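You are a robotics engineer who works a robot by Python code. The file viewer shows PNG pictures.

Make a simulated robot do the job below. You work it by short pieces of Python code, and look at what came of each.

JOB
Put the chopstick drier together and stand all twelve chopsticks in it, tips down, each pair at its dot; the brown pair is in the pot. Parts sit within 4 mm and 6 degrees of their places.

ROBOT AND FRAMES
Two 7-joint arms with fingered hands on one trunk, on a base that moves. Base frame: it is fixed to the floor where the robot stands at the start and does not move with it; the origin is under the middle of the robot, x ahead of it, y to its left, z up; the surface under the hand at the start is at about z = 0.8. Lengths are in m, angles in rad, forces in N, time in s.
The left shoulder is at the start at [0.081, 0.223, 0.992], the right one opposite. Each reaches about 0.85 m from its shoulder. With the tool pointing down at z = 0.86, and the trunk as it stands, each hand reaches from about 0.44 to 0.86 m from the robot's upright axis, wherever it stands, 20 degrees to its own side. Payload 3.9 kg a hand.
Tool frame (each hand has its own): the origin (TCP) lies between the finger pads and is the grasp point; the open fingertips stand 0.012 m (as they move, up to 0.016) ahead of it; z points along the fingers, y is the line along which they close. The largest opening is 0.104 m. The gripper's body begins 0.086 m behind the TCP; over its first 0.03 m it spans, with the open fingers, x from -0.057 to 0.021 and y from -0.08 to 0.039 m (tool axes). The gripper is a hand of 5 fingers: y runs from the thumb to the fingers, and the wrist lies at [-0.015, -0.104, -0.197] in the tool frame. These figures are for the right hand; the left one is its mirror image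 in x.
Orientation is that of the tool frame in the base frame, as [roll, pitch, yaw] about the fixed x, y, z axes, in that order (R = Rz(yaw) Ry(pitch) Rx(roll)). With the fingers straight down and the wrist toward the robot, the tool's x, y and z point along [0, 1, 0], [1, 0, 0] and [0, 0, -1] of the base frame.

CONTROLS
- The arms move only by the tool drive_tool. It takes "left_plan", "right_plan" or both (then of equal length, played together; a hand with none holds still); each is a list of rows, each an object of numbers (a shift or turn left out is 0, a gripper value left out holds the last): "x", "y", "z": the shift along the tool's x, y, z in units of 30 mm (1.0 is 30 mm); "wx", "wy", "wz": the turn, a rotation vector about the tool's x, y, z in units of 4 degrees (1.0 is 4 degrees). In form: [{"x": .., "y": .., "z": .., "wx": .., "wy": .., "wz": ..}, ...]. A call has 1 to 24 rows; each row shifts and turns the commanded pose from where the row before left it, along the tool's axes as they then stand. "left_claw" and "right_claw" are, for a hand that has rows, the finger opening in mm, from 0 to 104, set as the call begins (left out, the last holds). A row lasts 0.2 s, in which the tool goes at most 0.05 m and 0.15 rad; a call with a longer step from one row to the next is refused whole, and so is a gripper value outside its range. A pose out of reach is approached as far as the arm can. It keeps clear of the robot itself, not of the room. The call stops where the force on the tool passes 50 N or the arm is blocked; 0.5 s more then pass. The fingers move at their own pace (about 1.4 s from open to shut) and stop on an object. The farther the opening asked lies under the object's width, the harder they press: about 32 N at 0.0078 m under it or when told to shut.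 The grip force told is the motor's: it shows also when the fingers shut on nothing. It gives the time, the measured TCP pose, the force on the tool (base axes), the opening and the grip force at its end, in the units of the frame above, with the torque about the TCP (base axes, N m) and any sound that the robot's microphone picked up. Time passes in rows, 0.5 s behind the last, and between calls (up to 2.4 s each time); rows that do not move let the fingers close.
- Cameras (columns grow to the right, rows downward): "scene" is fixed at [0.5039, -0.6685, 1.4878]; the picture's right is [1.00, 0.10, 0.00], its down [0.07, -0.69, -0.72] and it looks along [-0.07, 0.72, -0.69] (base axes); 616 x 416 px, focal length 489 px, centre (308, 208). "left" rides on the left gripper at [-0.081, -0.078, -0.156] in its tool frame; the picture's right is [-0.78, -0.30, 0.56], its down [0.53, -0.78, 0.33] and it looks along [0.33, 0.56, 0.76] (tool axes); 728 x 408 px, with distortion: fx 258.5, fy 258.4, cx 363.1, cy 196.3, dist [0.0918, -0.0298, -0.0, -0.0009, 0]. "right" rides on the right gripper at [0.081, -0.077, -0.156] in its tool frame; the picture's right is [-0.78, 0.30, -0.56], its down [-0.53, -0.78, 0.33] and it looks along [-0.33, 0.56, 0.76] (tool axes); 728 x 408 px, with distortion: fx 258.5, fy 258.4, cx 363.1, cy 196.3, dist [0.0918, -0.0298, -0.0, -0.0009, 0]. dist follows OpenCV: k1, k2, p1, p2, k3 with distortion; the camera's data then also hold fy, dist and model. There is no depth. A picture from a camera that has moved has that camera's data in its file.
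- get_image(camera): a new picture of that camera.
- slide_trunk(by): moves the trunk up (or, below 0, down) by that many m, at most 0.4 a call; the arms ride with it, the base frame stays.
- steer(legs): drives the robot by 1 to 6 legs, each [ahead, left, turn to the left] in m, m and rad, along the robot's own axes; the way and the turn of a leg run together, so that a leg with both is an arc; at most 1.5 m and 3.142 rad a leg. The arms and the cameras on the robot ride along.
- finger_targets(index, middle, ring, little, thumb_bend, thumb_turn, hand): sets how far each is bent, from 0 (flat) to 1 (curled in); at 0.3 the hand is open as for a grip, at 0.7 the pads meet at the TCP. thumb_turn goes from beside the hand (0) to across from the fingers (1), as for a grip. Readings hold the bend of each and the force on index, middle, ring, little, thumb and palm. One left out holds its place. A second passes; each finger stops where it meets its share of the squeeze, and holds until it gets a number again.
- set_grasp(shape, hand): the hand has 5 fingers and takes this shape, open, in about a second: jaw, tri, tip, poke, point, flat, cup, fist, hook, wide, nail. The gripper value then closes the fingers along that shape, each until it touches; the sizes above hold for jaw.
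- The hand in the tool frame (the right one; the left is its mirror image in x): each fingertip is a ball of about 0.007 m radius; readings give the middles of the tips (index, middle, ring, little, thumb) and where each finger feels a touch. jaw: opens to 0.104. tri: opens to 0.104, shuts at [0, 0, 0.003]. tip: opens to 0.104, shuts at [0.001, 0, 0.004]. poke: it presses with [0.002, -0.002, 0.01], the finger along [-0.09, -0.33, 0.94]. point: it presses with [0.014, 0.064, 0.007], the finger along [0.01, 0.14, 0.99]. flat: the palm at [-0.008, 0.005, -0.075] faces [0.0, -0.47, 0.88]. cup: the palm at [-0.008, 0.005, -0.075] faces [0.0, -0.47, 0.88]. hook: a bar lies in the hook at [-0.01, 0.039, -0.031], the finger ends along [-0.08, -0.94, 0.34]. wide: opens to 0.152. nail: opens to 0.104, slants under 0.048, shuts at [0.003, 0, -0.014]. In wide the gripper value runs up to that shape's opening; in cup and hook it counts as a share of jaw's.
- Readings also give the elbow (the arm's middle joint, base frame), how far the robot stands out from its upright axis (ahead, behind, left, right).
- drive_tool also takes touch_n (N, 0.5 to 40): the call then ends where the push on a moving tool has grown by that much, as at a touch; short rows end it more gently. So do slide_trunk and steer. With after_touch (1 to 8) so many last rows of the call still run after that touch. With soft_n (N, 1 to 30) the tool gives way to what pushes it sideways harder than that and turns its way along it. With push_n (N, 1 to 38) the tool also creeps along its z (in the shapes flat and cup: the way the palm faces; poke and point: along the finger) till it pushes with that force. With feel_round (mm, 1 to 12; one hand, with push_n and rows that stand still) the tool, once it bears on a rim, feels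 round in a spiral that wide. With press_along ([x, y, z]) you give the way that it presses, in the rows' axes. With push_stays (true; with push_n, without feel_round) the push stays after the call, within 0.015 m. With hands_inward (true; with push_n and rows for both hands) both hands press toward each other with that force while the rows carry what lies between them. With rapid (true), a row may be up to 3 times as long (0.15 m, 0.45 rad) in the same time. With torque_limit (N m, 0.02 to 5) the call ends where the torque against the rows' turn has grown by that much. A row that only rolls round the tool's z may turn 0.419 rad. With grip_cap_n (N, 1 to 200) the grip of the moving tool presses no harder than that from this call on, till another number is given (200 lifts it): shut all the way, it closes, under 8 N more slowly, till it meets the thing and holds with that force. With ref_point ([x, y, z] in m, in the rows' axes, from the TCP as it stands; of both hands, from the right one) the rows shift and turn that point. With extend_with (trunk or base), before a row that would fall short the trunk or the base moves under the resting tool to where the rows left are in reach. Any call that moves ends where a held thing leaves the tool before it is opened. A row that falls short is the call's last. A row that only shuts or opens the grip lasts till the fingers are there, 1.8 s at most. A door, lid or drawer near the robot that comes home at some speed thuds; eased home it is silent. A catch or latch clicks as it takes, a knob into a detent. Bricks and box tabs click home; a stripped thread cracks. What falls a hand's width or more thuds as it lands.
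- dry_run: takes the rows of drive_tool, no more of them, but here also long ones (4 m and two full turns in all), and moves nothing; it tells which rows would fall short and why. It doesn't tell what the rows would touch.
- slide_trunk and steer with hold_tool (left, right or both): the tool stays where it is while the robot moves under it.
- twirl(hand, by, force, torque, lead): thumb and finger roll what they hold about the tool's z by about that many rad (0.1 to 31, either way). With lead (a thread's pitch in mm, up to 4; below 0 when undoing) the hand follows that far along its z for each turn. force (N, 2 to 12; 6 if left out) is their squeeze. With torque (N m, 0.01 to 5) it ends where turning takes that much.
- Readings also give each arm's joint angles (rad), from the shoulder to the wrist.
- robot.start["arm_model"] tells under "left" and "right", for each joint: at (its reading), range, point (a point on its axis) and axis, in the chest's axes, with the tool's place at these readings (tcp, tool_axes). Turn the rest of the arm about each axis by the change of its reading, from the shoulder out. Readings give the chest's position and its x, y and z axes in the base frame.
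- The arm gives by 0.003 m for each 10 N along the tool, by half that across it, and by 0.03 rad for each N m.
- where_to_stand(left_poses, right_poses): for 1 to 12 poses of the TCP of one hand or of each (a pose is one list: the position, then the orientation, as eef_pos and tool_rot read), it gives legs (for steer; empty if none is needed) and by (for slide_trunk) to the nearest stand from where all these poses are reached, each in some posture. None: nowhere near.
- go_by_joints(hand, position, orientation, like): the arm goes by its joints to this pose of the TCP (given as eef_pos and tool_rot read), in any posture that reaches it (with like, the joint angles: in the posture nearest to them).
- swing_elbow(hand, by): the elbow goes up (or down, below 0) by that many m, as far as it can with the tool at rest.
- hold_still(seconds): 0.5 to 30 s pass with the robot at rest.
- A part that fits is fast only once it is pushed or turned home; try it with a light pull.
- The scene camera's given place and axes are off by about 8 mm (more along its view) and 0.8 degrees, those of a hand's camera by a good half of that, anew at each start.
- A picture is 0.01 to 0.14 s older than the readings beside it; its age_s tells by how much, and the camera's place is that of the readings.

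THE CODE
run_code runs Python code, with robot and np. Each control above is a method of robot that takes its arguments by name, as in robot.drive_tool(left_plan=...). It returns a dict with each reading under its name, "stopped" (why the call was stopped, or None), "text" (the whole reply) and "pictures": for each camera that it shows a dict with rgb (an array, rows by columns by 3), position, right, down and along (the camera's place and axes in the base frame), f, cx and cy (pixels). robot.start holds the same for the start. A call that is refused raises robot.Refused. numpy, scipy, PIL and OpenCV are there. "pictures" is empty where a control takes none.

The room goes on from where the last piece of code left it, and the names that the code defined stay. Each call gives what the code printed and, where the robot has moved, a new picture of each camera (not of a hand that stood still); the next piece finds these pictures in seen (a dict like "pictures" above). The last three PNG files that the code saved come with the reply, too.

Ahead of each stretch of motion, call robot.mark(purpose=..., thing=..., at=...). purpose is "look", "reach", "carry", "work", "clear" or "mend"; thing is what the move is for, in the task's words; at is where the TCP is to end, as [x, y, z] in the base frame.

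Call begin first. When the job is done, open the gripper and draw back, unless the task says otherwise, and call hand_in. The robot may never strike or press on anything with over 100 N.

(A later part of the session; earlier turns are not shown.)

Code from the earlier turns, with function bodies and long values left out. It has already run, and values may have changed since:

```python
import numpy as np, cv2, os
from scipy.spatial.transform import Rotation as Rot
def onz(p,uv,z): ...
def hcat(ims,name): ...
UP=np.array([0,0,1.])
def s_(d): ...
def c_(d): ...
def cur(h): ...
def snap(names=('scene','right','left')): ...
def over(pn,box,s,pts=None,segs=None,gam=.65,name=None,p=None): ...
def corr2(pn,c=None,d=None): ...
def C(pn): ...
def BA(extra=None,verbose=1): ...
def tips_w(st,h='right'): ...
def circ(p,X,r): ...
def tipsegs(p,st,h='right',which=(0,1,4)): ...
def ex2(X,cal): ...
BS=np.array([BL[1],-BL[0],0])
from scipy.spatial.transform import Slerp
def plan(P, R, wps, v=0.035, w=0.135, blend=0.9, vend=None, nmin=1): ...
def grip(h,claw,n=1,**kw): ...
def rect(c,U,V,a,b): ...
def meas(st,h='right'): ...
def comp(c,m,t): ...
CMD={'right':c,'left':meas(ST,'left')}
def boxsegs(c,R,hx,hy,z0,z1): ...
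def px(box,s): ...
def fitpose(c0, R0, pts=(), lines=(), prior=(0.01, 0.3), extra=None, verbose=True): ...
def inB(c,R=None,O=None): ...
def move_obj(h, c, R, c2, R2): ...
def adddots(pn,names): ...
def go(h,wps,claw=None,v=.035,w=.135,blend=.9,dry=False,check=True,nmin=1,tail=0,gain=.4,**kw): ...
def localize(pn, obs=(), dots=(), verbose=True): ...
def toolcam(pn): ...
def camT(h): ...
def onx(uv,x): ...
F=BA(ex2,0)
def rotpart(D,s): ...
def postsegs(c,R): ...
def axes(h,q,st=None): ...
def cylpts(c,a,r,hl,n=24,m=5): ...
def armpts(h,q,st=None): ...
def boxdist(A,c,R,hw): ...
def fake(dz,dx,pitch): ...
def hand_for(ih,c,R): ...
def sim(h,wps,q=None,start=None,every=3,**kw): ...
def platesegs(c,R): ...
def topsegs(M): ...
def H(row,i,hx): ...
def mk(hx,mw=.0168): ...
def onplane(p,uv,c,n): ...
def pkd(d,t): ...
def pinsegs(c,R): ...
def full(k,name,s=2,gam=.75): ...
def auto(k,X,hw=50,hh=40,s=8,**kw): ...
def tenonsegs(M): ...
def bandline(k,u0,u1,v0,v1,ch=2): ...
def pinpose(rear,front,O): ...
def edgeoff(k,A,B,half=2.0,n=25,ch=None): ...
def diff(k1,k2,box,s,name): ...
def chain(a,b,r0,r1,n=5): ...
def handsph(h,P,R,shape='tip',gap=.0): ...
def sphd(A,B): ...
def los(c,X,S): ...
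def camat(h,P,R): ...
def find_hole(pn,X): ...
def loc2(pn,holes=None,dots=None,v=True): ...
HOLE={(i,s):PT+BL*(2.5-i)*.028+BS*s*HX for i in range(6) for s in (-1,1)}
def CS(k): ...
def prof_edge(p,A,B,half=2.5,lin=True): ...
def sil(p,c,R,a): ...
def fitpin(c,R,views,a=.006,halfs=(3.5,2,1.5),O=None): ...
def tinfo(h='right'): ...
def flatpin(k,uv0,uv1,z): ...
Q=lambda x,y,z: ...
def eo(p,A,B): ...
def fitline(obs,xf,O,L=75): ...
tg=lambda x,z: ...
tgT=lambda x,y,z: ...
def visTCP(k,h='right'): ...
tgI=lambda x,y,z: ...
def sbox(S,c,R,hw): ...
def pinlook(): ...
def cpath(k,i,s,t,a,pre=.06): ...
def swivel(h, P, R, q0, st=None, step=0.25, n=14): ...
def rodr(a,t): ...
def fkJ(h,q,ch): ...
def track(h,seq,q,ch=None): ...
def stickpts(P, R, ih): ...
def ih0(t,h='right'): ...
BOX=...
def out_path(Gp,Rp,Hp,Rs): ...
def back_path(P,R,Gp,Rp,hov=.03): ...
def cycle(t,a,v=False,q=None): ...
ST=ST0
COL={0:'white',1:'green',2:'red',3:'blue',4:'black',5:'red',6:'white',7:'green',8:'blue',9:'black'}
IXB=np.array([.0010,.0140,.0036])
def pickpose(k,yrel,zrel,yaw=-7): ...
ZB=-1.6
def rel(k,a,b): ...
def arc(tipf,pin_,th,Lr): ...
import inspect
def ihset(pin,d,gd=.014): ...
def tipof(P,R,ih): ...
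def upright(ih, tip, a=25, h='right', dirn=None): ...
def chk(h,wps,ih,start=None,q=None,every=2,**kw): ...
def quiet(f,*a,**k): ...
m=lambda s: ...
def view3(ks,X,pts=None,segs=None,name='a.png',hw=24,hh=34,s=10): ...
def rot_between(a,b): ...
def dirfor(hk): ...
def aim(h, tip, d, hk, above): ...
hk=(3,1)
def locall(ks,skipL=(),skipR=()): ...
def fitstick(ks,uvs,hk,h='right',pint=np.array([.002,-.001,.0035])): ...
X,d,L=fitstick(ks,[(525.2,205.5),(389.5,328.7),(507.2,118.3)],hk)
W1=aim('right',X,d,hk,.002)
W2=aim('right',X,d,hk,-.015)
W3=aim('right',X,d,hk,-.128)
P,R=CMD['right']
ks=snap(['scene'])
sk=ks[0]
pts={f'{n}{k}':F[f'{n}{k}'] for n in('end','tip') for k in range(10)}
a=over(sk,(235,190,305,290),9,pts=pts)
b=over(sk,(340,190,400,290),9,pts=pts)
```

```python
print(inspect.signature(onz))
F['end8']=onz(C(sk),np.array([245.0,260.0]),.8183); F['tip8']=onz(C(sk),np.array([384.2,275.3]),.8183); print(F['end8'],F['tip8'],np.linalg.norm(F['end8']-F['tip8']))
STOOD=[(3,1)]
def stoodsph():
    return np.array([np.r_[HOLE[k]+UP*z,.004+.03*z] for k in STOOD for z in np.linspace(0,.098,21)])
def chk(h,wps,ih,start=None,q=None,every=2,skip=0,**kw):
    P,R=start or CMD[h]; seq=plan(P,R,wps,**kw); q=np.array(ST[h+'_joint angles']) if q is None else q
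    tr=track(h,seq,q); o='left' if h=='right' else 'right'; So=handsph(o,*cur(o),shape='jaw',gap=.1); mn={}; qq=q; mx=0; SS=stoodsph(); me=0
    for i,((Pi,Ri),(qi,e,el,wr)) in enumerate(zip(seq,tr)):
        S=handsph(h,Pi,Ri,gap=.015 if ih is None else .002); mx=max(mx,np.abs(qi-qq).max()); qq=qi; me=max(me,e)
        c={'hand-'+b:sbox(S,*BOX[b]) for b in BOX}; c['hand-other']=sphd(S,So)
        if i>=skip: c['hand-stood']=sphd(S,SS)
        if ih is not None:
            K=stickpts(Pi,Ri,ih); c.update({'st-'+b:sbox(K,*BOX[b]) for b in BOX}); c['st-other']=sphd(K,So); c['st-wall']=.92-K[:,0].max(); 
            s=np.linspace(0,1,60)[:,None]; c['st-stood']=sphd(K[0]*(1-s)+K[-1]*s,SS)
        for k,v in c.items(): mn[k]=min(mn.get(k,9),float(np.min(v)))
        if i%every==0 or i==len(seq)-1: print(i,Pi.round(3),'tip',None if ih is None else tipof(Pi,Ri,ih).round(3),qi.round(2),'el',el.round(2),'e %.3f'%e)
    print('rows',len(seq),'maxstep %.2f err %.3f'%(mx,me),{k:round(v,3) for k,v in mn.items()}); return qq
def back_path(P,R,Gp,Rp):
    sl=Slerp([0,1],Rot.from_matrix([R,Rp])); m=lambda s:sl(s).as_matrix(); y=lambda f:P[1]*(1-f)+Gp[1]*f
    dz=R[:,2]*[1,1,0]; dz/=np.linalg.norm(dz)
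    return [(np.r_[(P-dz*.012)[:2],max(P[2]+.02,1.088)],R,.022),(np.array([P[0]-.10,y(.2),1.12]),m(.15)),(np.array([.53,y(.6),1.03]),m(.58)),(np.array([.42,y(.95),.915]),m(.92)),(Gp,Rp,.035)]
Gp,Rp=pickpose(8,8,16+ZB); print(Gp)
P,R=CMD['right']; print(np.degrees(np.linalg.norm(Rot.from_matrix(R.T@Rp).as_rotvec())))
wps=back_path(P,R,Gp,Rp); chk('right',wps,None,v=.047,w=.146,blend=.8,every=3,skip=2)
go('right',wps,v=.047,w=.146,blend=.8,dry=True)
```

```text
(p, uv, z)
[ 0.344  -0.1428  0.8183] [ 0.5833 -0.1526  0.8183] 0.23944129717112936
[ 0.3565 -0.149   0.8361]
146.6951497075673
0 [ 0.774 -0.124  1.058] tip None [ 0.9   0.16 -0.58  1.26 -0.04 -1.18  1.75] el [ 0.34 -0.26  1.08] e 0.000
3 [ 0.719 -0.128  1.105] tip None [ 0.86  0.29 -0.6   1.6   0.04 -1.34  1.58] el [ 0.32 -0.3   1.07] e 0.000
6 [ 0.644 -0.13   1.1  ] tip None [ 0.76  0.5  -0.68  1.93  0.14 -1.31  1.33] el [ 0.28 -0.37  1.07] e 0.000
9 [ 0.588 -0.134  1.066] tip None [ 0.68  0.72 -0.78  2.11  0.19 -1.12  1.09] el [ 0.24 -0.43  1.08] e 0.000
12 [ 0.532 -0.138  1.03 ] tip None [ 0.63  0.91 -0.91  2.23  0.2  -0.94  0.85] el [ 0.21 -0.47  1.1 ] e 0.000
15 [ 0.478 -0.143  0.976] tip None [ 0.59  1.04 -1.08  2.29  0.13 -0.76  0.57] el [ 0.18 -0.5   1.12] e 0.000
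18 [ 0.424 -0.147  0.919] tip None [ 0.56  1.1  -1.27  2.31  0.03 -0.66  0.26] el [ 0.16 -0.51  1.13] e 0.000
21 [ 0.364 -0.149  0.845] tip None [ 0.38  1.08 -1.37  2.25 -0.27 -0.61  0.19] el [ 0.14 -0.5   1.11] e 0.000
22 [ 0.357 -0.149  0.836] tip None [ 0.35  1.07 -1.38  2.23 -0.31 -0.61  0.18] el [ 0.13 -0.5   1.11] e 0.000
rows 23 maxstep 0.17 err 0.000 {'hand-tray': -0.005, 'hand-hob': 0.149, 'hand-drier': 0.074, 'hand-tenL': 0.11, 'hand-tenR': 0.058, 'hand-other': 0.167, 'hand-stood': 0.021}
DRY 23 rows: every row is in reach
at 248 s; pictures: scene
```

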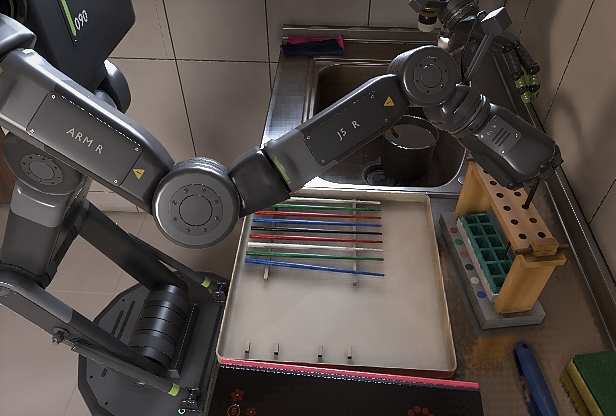

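```python
P,R=CMD['right']
robot.mark(purpose='clear',thing='black chopstick',at=P.tolist())
grip('right',15,n=1)
Gp,Rp=pickpose(8,8,20+ZB,yaw=-3)
robot.mark(purpose='reach',thing='blue chopstick',at=pickpose(8,0,ZB,yaw=-3)[0].tolist())
go('right',back_path(P,R,Gp,Rp),v=.047,w=.146,blend=.8)
ks=snap(); tinfo()
E=F['end8']+np.array([.016,0,0]); pts={f'{n}{k}':F[f'{n}{k}'] for n in('end','tip') for k in range(9)}
T=tips_w(ST,'right') if False else None
Pm,Rm=cur('right'); TW=Pm+np.array(ST['right_fingertips'])@Rm.T
pts.update(ix=TW[0],th=TW[4])
a,_=auto(ks[0],E,36,36,10,pts=pts); b,_=auto(ks[1],E,60,60,6,pts=pts); hcat([a,b],'a.png'); full(ks[2],'b.png')
```

```text
t 250.1 stopped: None open 0.0177 grip 0.1 ff [0.0, 0.0, 0.0, 0.0, 0.1, 0.1] F [0.7, 0.8, 0.1] 
  tips [[0.0008, 0.0153, 0.0039], [-0.009, -0.0036, -0.0481], [-0.0009, -0.0156, 0.0039]] {}
t 255.8 rows 23 stopped:  | at [ 0.3551 -0.1499  0.8374] err mm [-2.4 -0.6 -2.7] deg [ 0.28 -0.08  0.34] F [-0.5, 0.1, -0.5] open 0.0178 ff [0.1, 0.0, 0.1, 0.0, 0.0, 0.1] q [ 0.38  1.1  -1.4   2.22 -0.26 -0.52  0.13] elbow [0.1364, -0.5043, 1.1179]
kept ['s89', 'r93', 'l50']
t 255.8 open 0.0178 ff [0.1, 0.0, 0.1, 0.0, 0.0, 0.1] F [-0.5, 0.1, -0.5] tips [[0.8, 15.3, 3.9], [-0.9, -15.6, 3.9]] dist 30.9 world [[0.3583, -0.1348, 0.834], [0.3569, -0.1657, 0.8349]]
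s89 (218, 224, 290, 296) 10
r93 (283, 176, 403, 296) 6
at 256 s; pictures: scene, right, a.png, b.png
```

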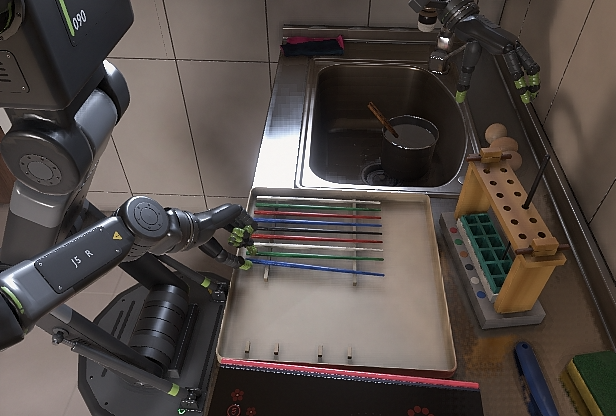

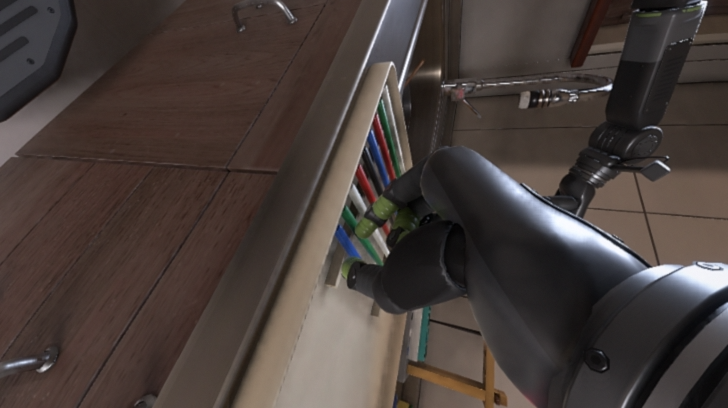

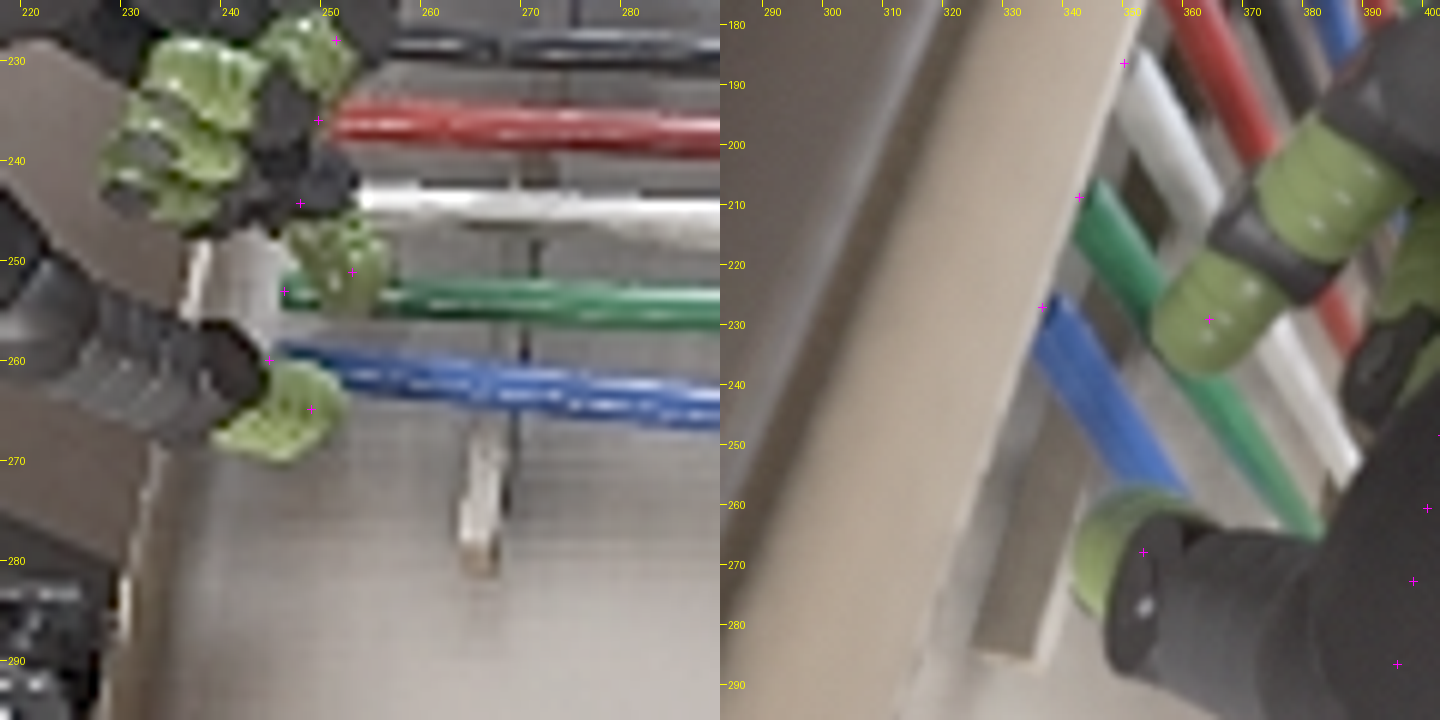

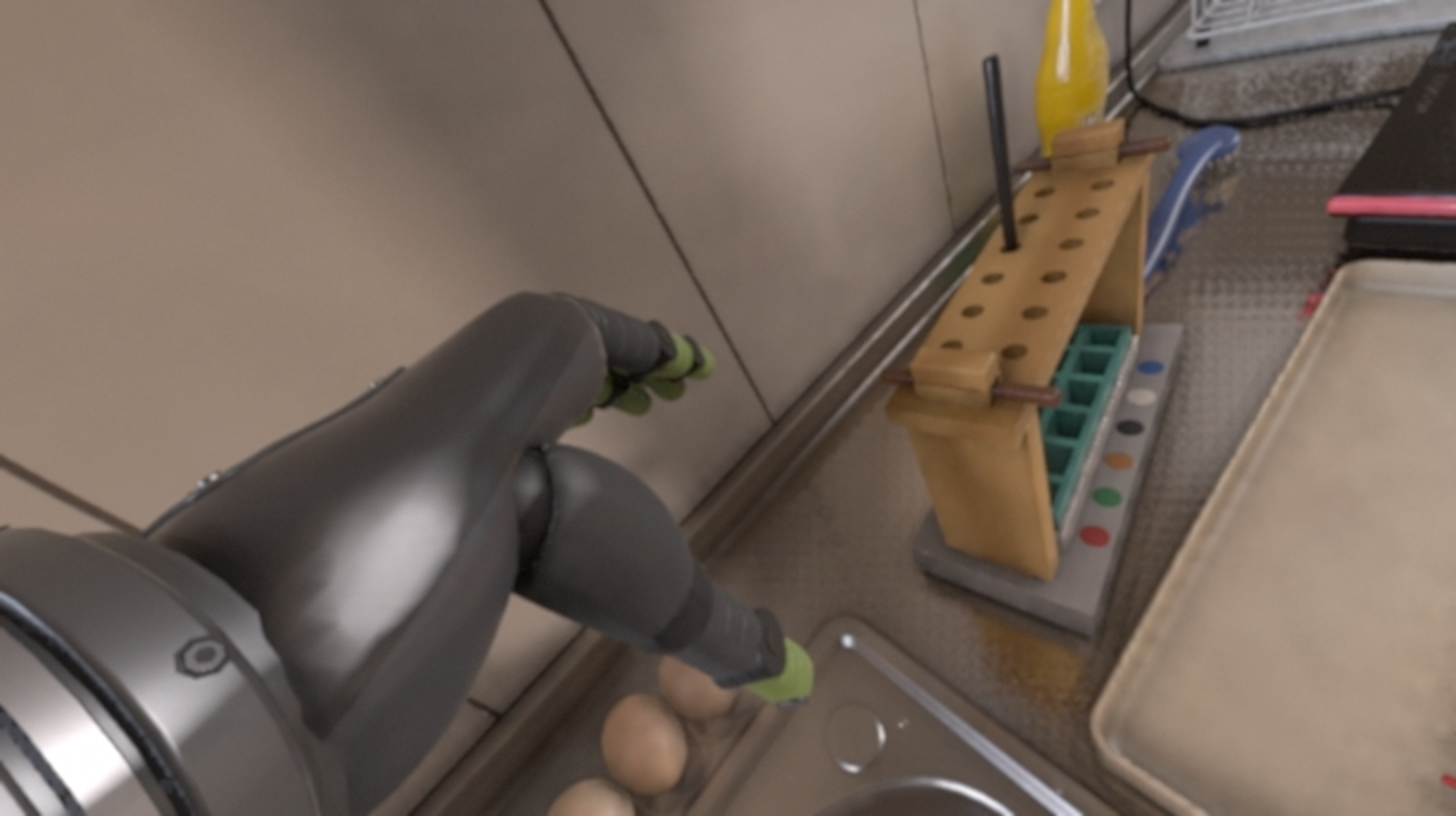

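```python
ZA=.8168
def axis(k): 
    return np.r_[F['end%d'%k][:2],ZA],np.r_[F['tip%d'%k][:2],ZA]
def stickview(ks,k,name='a.png'):
    Pm,Rm=cur('right'); TW=Pm+np.array(ST['right_fingertips'])@Rm.T; E=axis(k)[0]+np.array([.016,0,0])
    sg=[axis(j) for j in range(max(0,k-3),k+1)]
    a,_=auto(ks[0],E,30,36,10,pts=dict(i=TW[0],t=TW[4]),segs=sg+circ(C(ks[0]),TW[0],.007)+circ(C(ks[0]),TW[4],.007))
    b,_=auto(ks[1],E,50,45,8,pts=dict(i=TW[0],t=TW[4]),segs=sg+circ(C(ks[1]),TW[0],.007)+circ(C(ks[1]),TW[4],.007)); hcat([a,b],name)
    A,B=axis(k); d=(B-A)/np.linalg.norm(B-A); print('index rel (along,left,up)',(np.array([d,np.cross(UP,d),UP])@(TW[0]-A)*1000).round(1),'thumb',(np.array([d,np.cross(UP,d),UP])@(TW[4]-A)*1000).round(1),'CMD-cur',((CMD['right'][0]-Pm)*1000).round(1))
stickview(ks,8)
```

```text
s89 (224, 225, 284, 297) 10
r93 (291, 191, 391, 281) 8
index rel (along,left,up) [14.   8.6 17.2] thumb [ 13.8 -22.3  18.1] CMD-cur [1.4 0.4 1.6]
at 256 s; pictures: a.png
```

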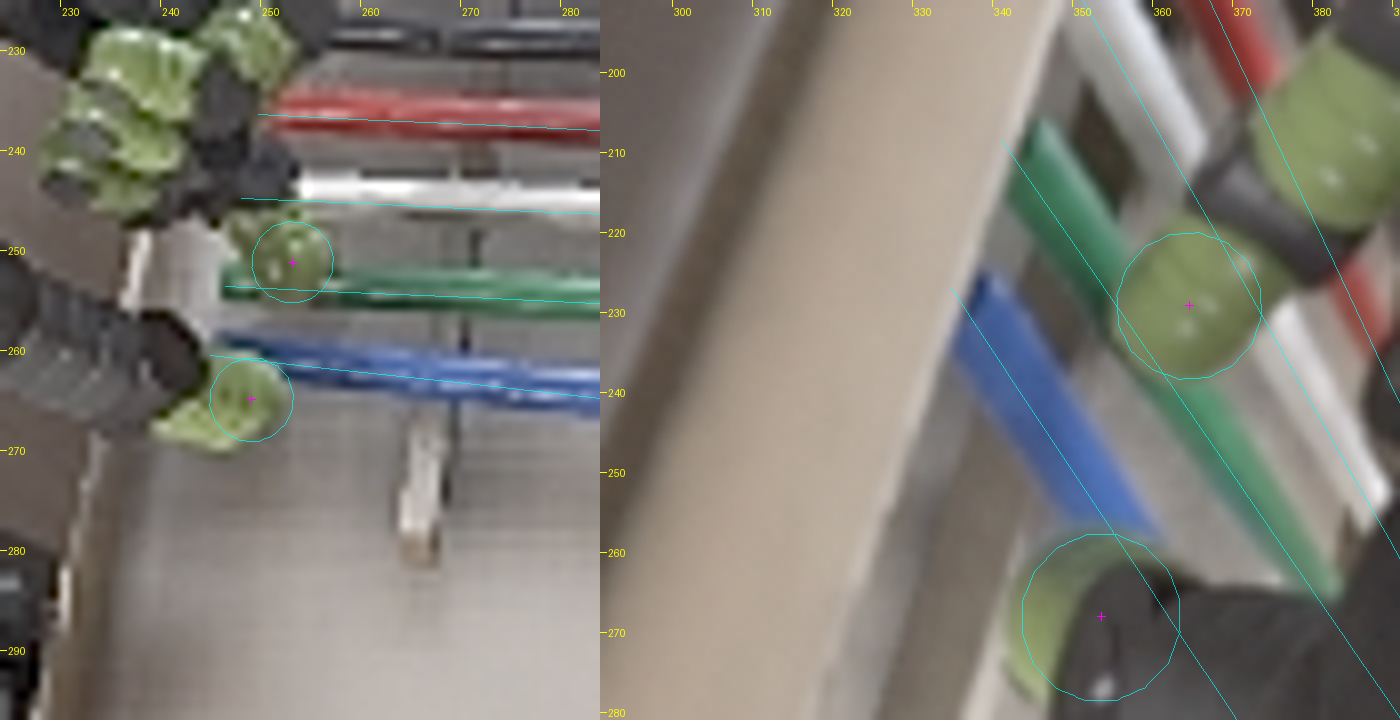

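```python
def relpath(k,pts,Rp=None):
    # commanded poses that put the index ball at (along,left,up) mm from stick k's thick end
    Pm,Rm=cur('right'); I=Pm+Rm@np.array(ST['right_fingertips'][0]); A,B=axis(k); d=(B-A)/np.linalg.norm(B-A); M=np.array([d,np.cross(UP,d),UP]).T
    P,R=CMD['right']; return [(P+(A+M@np.array(p[:3])/1000-I),R,p[3]) for p in pts]
wps=relpath(8,[(15,8,7.8,.005),(15,-1.5,7,.004),(15,.3,0,.004)])
go('right',wps,blend=.35)
ks=snap(['scene','right']); tinfo(); stickview(ks,8)
over(ks[0],(235,190,400,300),6,name='b.png',segs=[axis(7),axis(8)])
```

```text
t 257.6 rows 7 stopped:  | at [ 0.3574 -0.1589  0.8198] err mm [ 0.2 -1.  -2. ] deg [ 0.08 -0.04 -0.04] F [-0.9, 0.5, 0.4] open 0.0178 ff [0.0, 0.0, 0.0, 0.1, 0.0, 0.0] q [ 0.37  1.1  -1.4   2.17 -0.32 -0.47  0.18] elbow [0.1331, -0.5057, 1.116]
kept ['s90', 'r94']
t 257.6 open 0.0178 ff [0.0, 0.0, 0.0, 0.1, 0.0, 0.0] F [-0.9, 0.5, 0.4] tips [[0.8, 15.3, 3.9], [-0.9, -15.6, 3.9]] dist 30.9 world [[0.3607, -0.1438, 0.8164], [0.3592, -0.1747, 0.8173]]
s90 (224, 225, 284, 297) 10
r94 (313, 182, 413, 272) 8
index rel (along,left,up) [16.7 -0.3 -0.4] thumb [ 16.4 -31.2   0.5] CMD-cur [-0.1  0.6  1.2]
at 258 s; pictures: scene, right, a.png, b.png
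```

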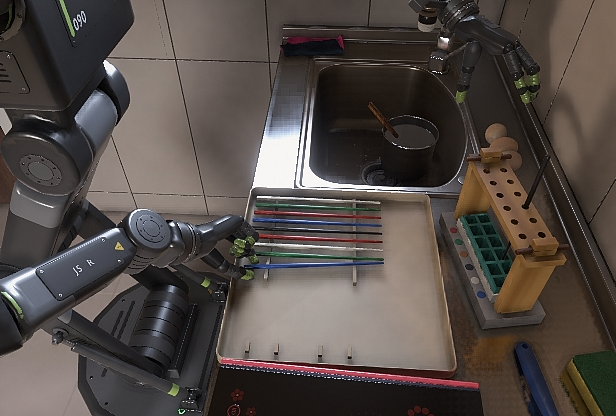

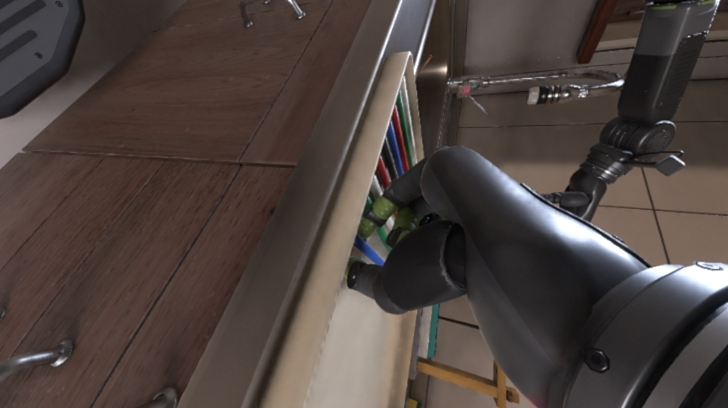

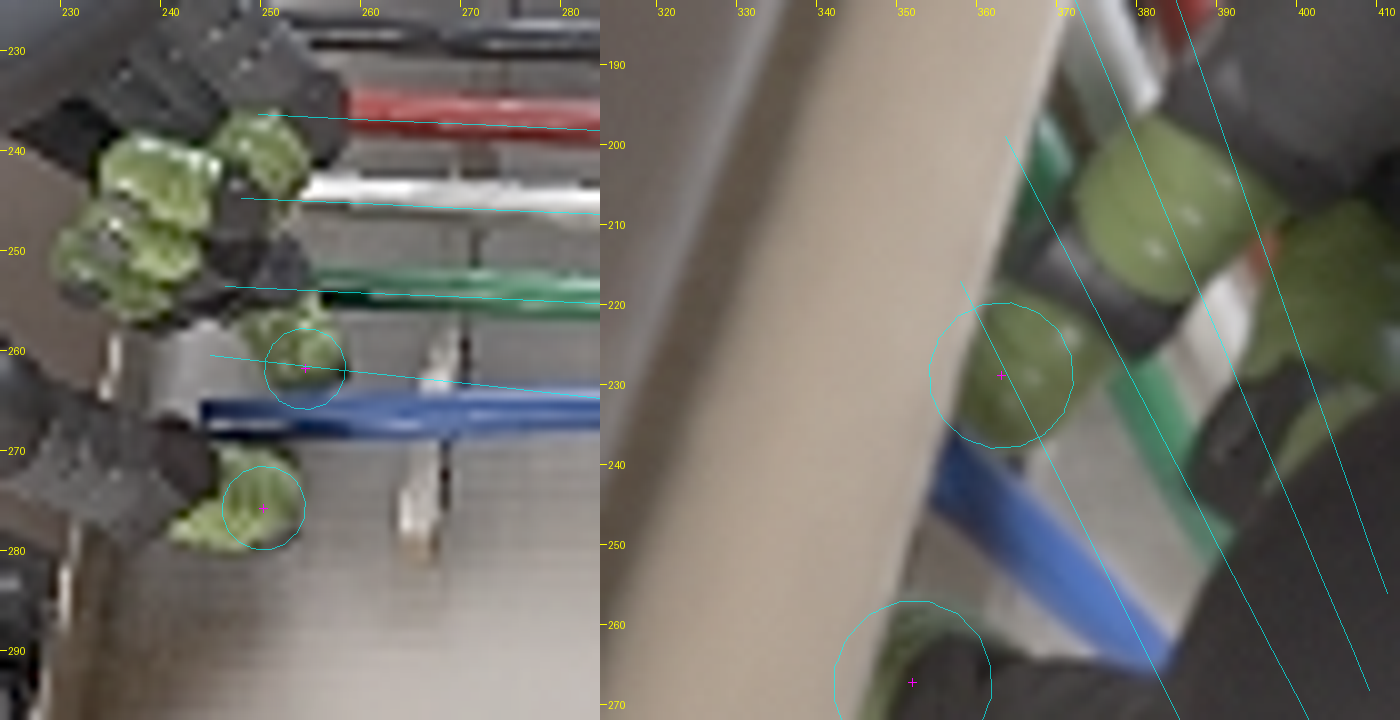

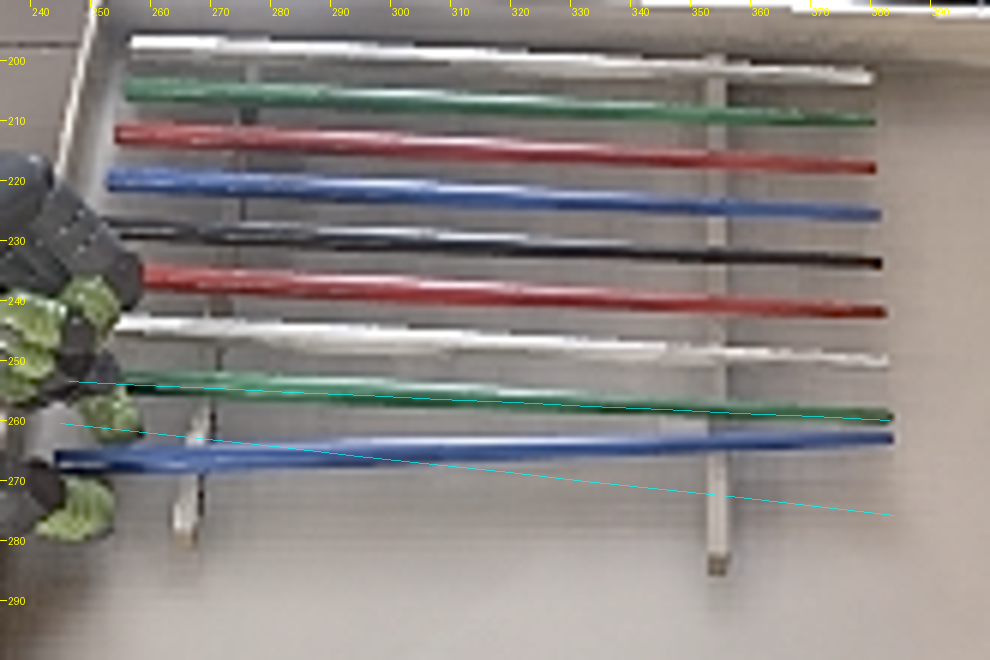

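```python
grip('right',0,n=2,grip_cap_n=10); tinfo()
def iht(t): return ihset([.002,-.001,.0035],[-c_(t),-.01,s_(t)])
def prehover(hk,a=25,front=.045,above=.025,t=44): return upright(iht(t),HOLE[hk]-BS*front+UP*above,a)
def out_path(Gp,Rp,Hp,Rs):
    sl=Slerp([0,1],Rot.from_matrix([Rp,Rs])); m=lambda s:sl(s).as_matrix(); y=lambda f:Gp[1]*(1-f)+Hp[1]*f
    return [(Gp+np.array([.006,0,.03]),Rp,.016),(np.array([.425,y(.1),.925]),m(.12)),(np.array([.50,y(.35),1.045]),m(.40)),(np.array([.59,y(.7),1.17]),m(.75)),(Hp,Rs)]
hk=(5,1); Hp,Rs=prehover(hk); wps=out_path(*CMD['right'],Hp,Rs)
chk('right',wps,iht(44),v=.047,w=.146,blend=.8,every=2); chk('right',wps,iht(52),v=.047,w=.146,blend=.8,every=30);
ks=snap(['scene','right']); stickview(ks,8)
```

```text
t 259.0 stopped: None open 0.0051 grip 10.0 ff [8.2, 0.0, 0.0, 0.0, 8.1, 0.0] F [0.6, 0.2, 1.2] 
  tips [[0.0014, 0.0075, 0.0039], [-0.0079, -0.004, -0.0512], [-0.0002, -0.009, 0.0022]] {'right_touch': [[0.0006, 0.003, 0.0042], None, None, None, [0.001, -0.0033, 0.0025]]}
t 259.0 open 0.0051 ff [8.2, 0.0, 0.0, 0.0, 8.1, 0.0] F [0.6, 0.2, 1.2] tips [[1.4, 7.5, 3.9], [-0.2, -9.0, 2.2]] dist 16.7 world [[0.3596, -0.1514, 0.816], [0.3583, -0.1679, 0.8182]]
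  touch 0 [0.0006, 0.003, 0.0042] from ball (world mm) [ 0.4 -4.6  0.3]
  touch 4 [0.001, -0.0033, 0.0025] from ball (world mm) [-0.2  5.7 -1. ]
0 [ 0.358 -0.158  0.826] tip [ 0.583 -0.182  0.807] [ 0.39  1.1  -1.41  2.18 -0.3  -0.48  0.17] el [ 0.13 -0.51  1.12] e 0.000
2 [ 0.373 -0.159  0.862] tip [ 0.597 -0.19   0.839] [ 0.48  1.15 -1.41  2.25 -0.17 -0.51  0.16] el [ 0.14 -0.51  1.14] e 0.000
4 [ 0.423 -0.161  0.924] tip [ 0.636 -0.228  0.882] [ 0.59  1.18 -1.3   2.29  0.03 -0.53  0.32] el [ 0.15 -0.52  1.15] e 0.000
6 [ 0.455 -0.164  0.972] tip [ 0.648 -0.261  0.903] [ 0.61  1.18 -1.16  2.32  0.12 -0.6   0.55] el [ 0.16 -0.52  1.16] e 0.000
8 [ 0.484 -0.167  1.019] tip [ 0.651 -0.283  0.919] [ 0.64  1.16 -1.03  2.33  0.2  -0.71  0.76] el [ 0.16 -0.52  1.16] e 0.000
10 [ 0.512 -0.169  1.062] tip [ 0.649 -0.294  0.931] [ 0.69  1.1  -0.93  2.33  0.28 -0.86  0.95] el [ 0.18 -0.51  1.15] e 0.000
12 [ 0.54  -0.173  1.1  ] tip [ 0.645 -0.293  0.939] [ 0.75  1.01 -0.83  2.29  0.35 -1.04  1.13] el [ 0.21 -0.49  1.14] e 0.000
14 [ 0.567 -0.176  1.139] tip [ 0.64  -0.28   0.951] [ 0.83  0.89 -0.76  2.23  0.39 -1.24  1.29] el [ 0.24 -0.47  1.13] e 0.000
16 [ 0.603 -0.179  1.173] tip [ 0.648 -0.257  0.965] [ 0.93  0.75 -0.7   2.11  0.41 -1.41  1.44] el [ 0.28 -0.44  1.13] e 0.000
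18 [ 0.667 -0.182  1.194] tip [ 0.688 -0.226  0.972] [ 1.03  0.58 -0.68  1.85  0.37 -1.48  1.56] el [ 0.32 -0.39  1.14] e 0.000
20 [ 0.729 -0.186  1.214] tip [ 0.733 -0.19   0.987] [ 1.15  0.43 -0.65  1.54  0.32 -1.49  1.67] el [ 0.35 -0.35  1.16] e 0.000
21 [ 0.74  -0.186  1.217] tip [ 0.742 -0.183  0.99 ] [ 1.17  0.4  -0.64  1.48  0.31 -1.49  1.7 ] el [ 0.36 -0.34  1.16] e 0.000
rows 22 maxstep 0.15 err 0.000 {'hand-tray': -0.014, 'hand-hob': 0.137, 'hand-drier': 0.226, 'hand-tenL': 0.233, 'hand-tenR': 0.211, 'hand-other': 0.272, 'hand-stood': 0.152, 'st-tray': -0.016, 'st-hob': 0.089, 'st-drier': 0.023, 'st-tenL': 0.16, 'st-tenR': 0.016, 'st-other': 0.248, 'st-wall': 0.178, 'st-stood': 0.062}
0 [ 0.358 -0.158  0.826] tip [ 0.579 -0.182  0.775] [ 0.39  1.1  -1.41  2.18 -0.3  -0.48  0.17] el [ 0.13 -0.51  1.12] e 0.000
21 [ 0.74  -0.186  1.217] tip [ 0.768 -0.165  0.992] [ 1.17  0.4  -0.64  1.48  0.31 -1.49  1.7 ] el [ 0.36 -0.34  1.16] e 0.000
rows 22 maxstep 0.15 err 0.000 {'hand-tray': -0.014, 'hand-hob': 0.137, 'hand-drier': 0.226, 'hand-tenL': 0.233, 'hand-tenR': 0.211, 'hand-other': 0.272, 'hand-stood': 0.152, 'st-tray': -0.016, 'st-hob': 0.09, 'st-drier': 0.017, 'st-tenL': 0.147, 'st-tenR': 0.02, 'st-other': 0.228, 'st-wall': 0.152, 'st-stood': 0.039}
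kept ['s91', 'r95']
s91 (224, 225, 284, 297) 10
r95 (313, 182, 413, 272) 8
index rel (along,left,up) [15.9 -8.  -0.8] thumb [ 15.3 -24.5   1.4] CMD-cur [-0.2  0.5  1.2]
at 259 s; pictures: scene, right, a.png
```

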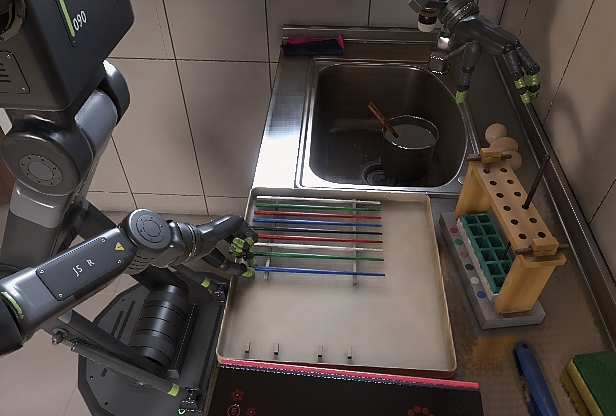

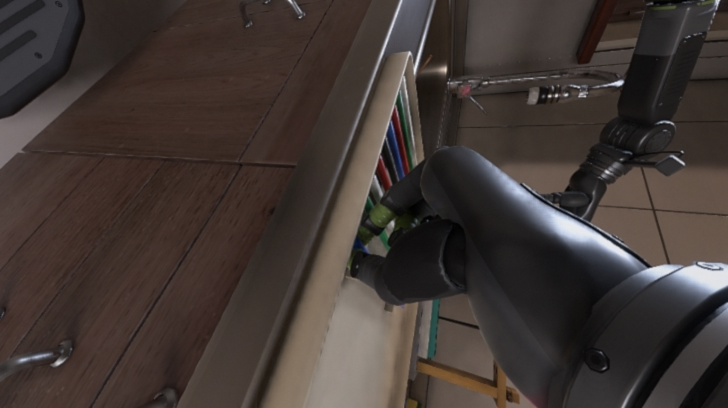

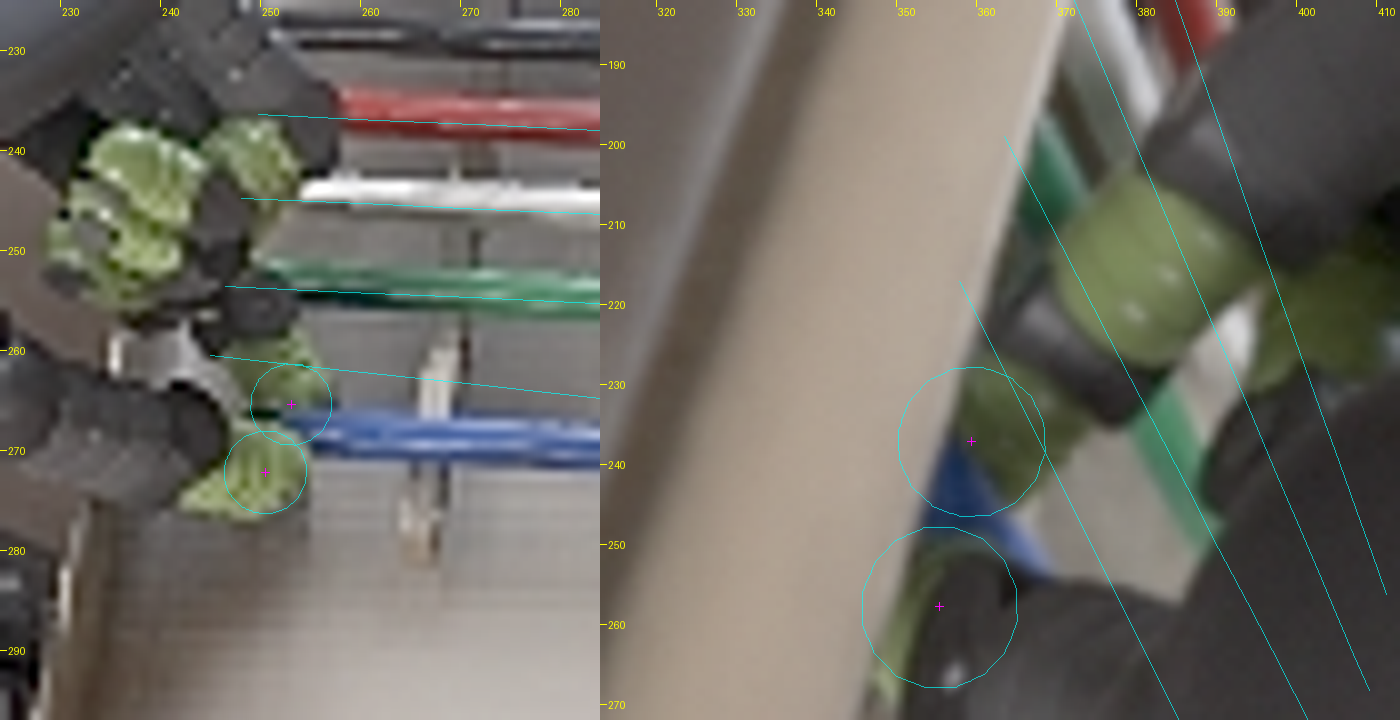

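```python
def out_path(Gp,Rp,Hp,Rs):
    sl=Slerp([0,1],Rot.from_matrix([Rp,Rs])); m=lambda s:sl(s).as_matrix(); y=lambda f:Gp[1]*(1-f)+Hp[1]*f
    return [(Gp+np.array([.003,0,.036]),Rp,.014),(np.array([.42,y(.1),.93]),m(.12)),(np.array([.495,y(.35),1.05]),m(.40)),(np.array([.59,y(.7),1.185]),m(.77)),(Hp,Rs)]
Hp,Rs=prehover(hk,front=.048,above=.033); wps=out_path(*CMD['right'],Hp,Rs)
chk('right',wps,iht(44),v=.047,w=.146,blend=.8,every=30)
robot.mark(purpose='carry',thing='blue chopstick',at=(HOLE[hk]+UP*.09).tolist())
go('right',wps,v=.047,w=.146,blend=.8)
def look(hk,X=None,t=44,hw=24,hh=34,s=10,skipL=(),skipR=()):
    ks=snap(); tinfo()
    locall(ks,list(skipL)+STOOD+[hk],list(skipR)+STOOD+[hk])
    X=tipof(*cur('right'),iht(t)) if X is None else X
    view3(ks,X,pts=HOLE,hw=hw,hh=hh,s=s); return ks
ks=look(hk,hw=30,hh=40,s=8)
```

```text
0 [ 0.358 -0.158  0.826] tip [ 0.583 -0.182  0.806] [ 0.39  1.1  -1.41  2.18 -0.3  -0.48  0.17] el [ 0.13 -0.51  1.12] e 0.000
21 [ 0.737 -0.187  1.225] tip [ 0.74  -0.184  0.998] [ 1.19  0.41 -0.65  1.49  0.33 -1.51  1.7 ] el [ 0.36 -0.34  1.17] e 0.000
rows 22 maxstep 0.17 err 0.000 {'hand-tray': -0.015, 'hand-hob': 0.137, 'hand-drier': 0.233, 'hand-tenL': 0.239, 'hand-tenR': 0.223, 'hand-other': 0.274, 'hand-stood': 0.161, 'st-tray': -0.015, 'st-hob': 0.093, 'st-drier': 0.032, 'st-tenL': 0.161, 'st-tenR': 0.02, 'st-other': 0.249, 'st-wall': 0.18, 'st-stood': 0.064}
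t 264.0 rows 22 stopped:  | at [ 0.7372 -0.1864  1.2254] err mm [0.2 0.7 0.1] deg [-0.16  0.01 -0.2 ] F [1.0, -0.4, 0.1] open 0.0051 ff [8.5, 0.0, 0.0, 0.0, 8.4, 0.1] q [ 1.19  0.4  -0.64  1.5   0.32 -1.53  1.7 ] elbow [0.3573, -0.3404, 1.1698]
kept ['s92', 'r96', 'l51']
t 264.0 open 0.0051 ff [8.5, 0.0, 0.0, 0.0, 8.4, 0.1] F [1.0, -0.4, 0.1] tips [[1.4, 7.5, 3.9], [0.3, -8.2, 2.4]] dist 15.8 world [[0.7447, -0.1902, 1.2238], [0.7339, -0.1787, 1.2238]]
  touch 0 [0.0013, 0.0042, 0.0044] from ball (world mm) [-1.7  2.8 -0.5]
  touch 4 [0.0014, -0.0025, 0.0024] from ball (world mm) [ 4.  -4.1  0.9]
r96 9 pose fix [ 0.4 -0.6  0.4 -0.5 -0.3 -1. ] res 3.2
l51 12 pose fix [-2.9 -1.7 -1.9 -0.8 -2.4 -2.8] res 1.8
s92 (485, 181, 545, 261)
r96 (356, 286, 416, 366)
l51 (546, 17, 606, 97)
at 264 s; pictures: scene, right, a.png
```

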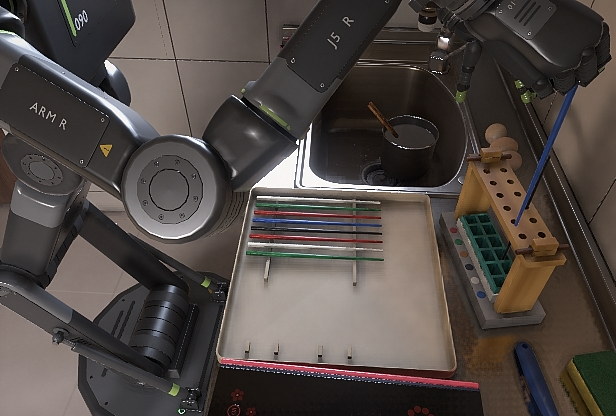

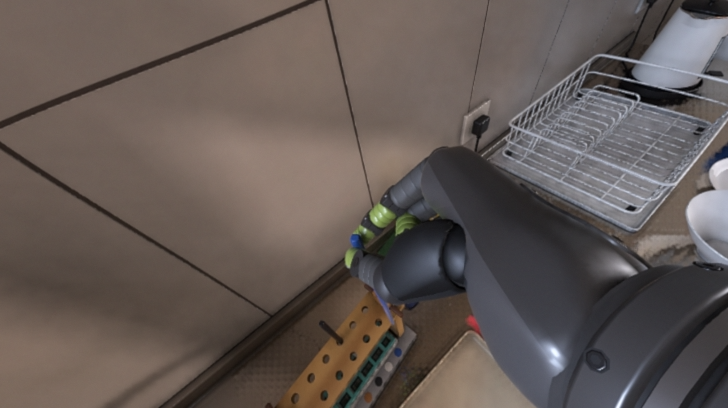

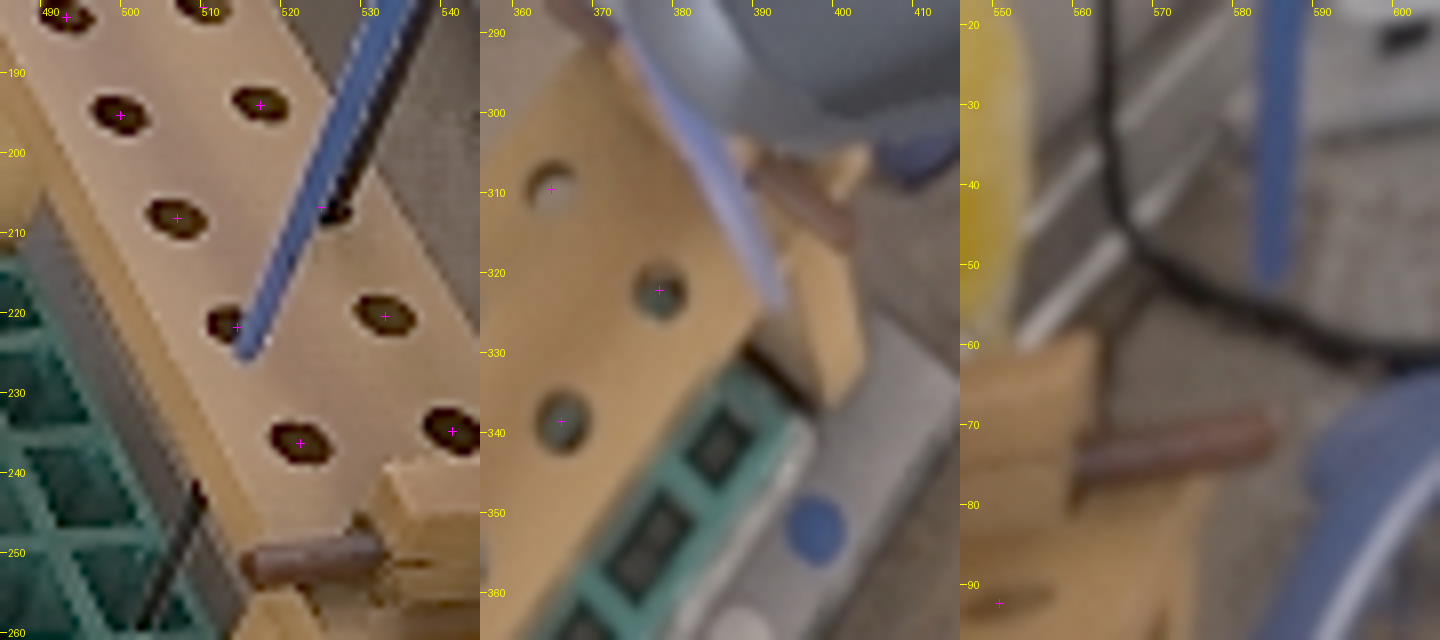

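```python
def pinchpt(h='right'):
    T=np.array(ST[h+'_fingertips']); return (T[0]+T[4])/2+np.array([0,.0005,0])
X,d,L=fitstick(ks,[(515.5,225.5),(393.3,324.5),(584.5,53)],hk,pint=pinchpt())
W0=aim('right',X,d,hk,.022); W=aim('right',X,d,hk,.006)
go('right',[(W0[0]-BS*.008,W0[1],.02),(*W,.01)],w=.04,blend=.6)
ks=look(hk,X=HOLE[hk]+UP*.006)
```

```text
tip [-52.6  -7.6  33.2] res [-0.7  0.1 -0.4 -0.4 -0.1 -0.1] pin [-48.5   0.2 260.3] L 0.2273 in hand [-0.737  0.011  0.676] t 42.5
t 265.6 rows 6 stopped:  | at [ 0.7881 -0.1748  1.1989] err mm [1.  2.1 0.7] deg [-0.2  -0.2  -0.07] F [-0.8, -0.3, 0.2] open 0.0052 ff [8.8, 0.0, 0.1, 0.1, 8.8, 0.1] q [ 1.22  0.32 -0.68  1.26  0.29 -1.34  1.7 ] elbow [0.3709, -0.3156, 1.1737]
kept ['s93', 'r97', 'l52']
t 265.6 open 0.0052 ff [8.8, 0.0, 0.1, 0.1, 8.8, 0.1] F [-0.8, -0.3, 0.2] tips [[1.4, 7.5, 3.9], [0.3, -8.2, 2.4]] dist 15.8 world [[0.7956, -0.1786, 1.1972], [0.7848, -0.167, 1.1976]]
  touch 0 [0.0012, 0.0041, 0.0042] from ball (world mm) [-1.9  2.8 -0.3]
  touch 4 [0.0005, -0.0033, 0.0026] from ball (world mm) [ 3.1 -3.8 -0. ]
r97 7 pose fix [-0.2  0.1  0.4 -2.3 -0.4 -0.3] res 3.7
l52 12 pose fix [-2.7 -1.2 -1.4 -0.8 -2.6 -3. ] res 1.4
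s93 (519, 198, 567, 266)
r97 (369, 289, 417, 357)
l52 (497, 57, 545, 125)
at 266 s; pictures: scene, right, a.png
```

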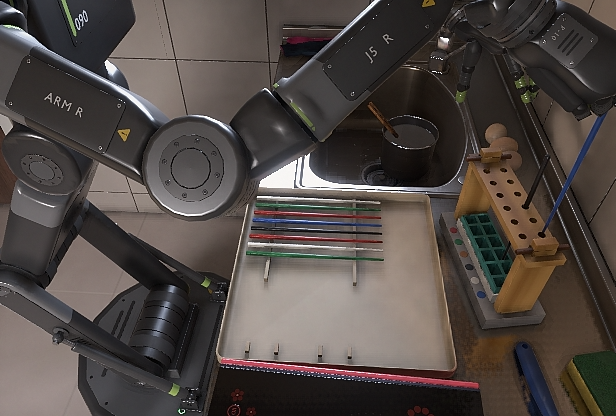

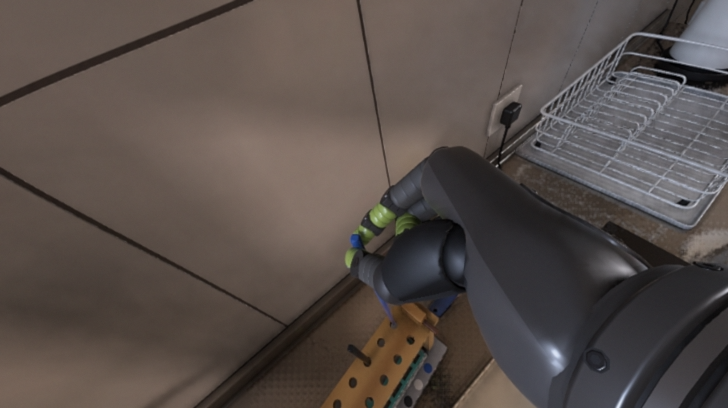

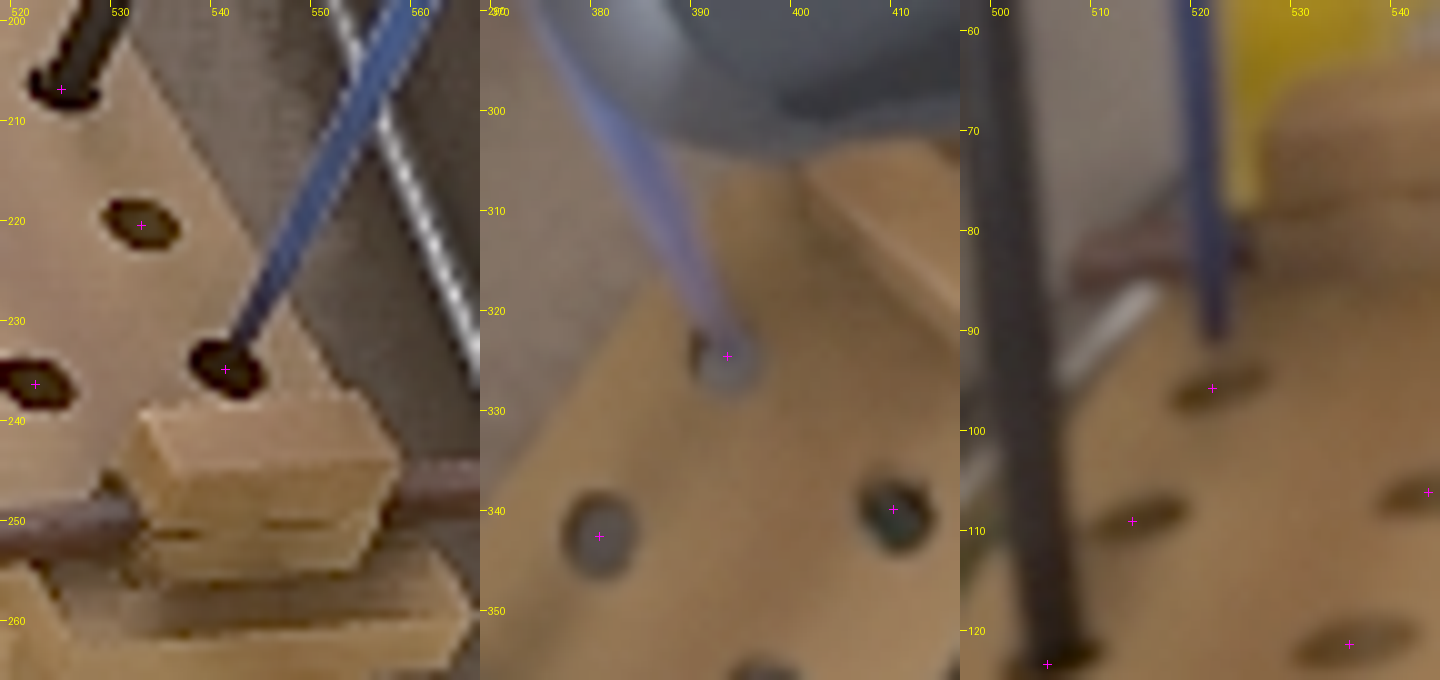

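```python
X,d,L=fitstick(ks,[(542.7,232.8),(393.3,324.3),(522.6,91)],hk,pint=pinchpt())
def clear_at(X,d,hk,h='right',zs=(-.139,-.135,-.130,-.125,-.12,-.115)):
    SS=stoodsph(); print({z:round(float(sphd(handsph(h,*aim(h,X,d,hk,z),gap=.017),SS))*1000,1) for z in zs})
clear_at(X,d,hk)
```

```text
tip [-0.6 -0.1  5.6] res [-0.1 -0.4  0.4 -0.4 -0.   0.3] pin [  1.7   1.3 232.8] L 0.2272 in hand [-0.74   0.013  0.672] t 42.3
{-0.139: 27.5, -0.135: 27.3, -0.13: 27.6, -0.125: 28.4, -0.12: 29.1, -0.115: 30.3}
at 266 s; pictures: none, as the robot has not moved
```

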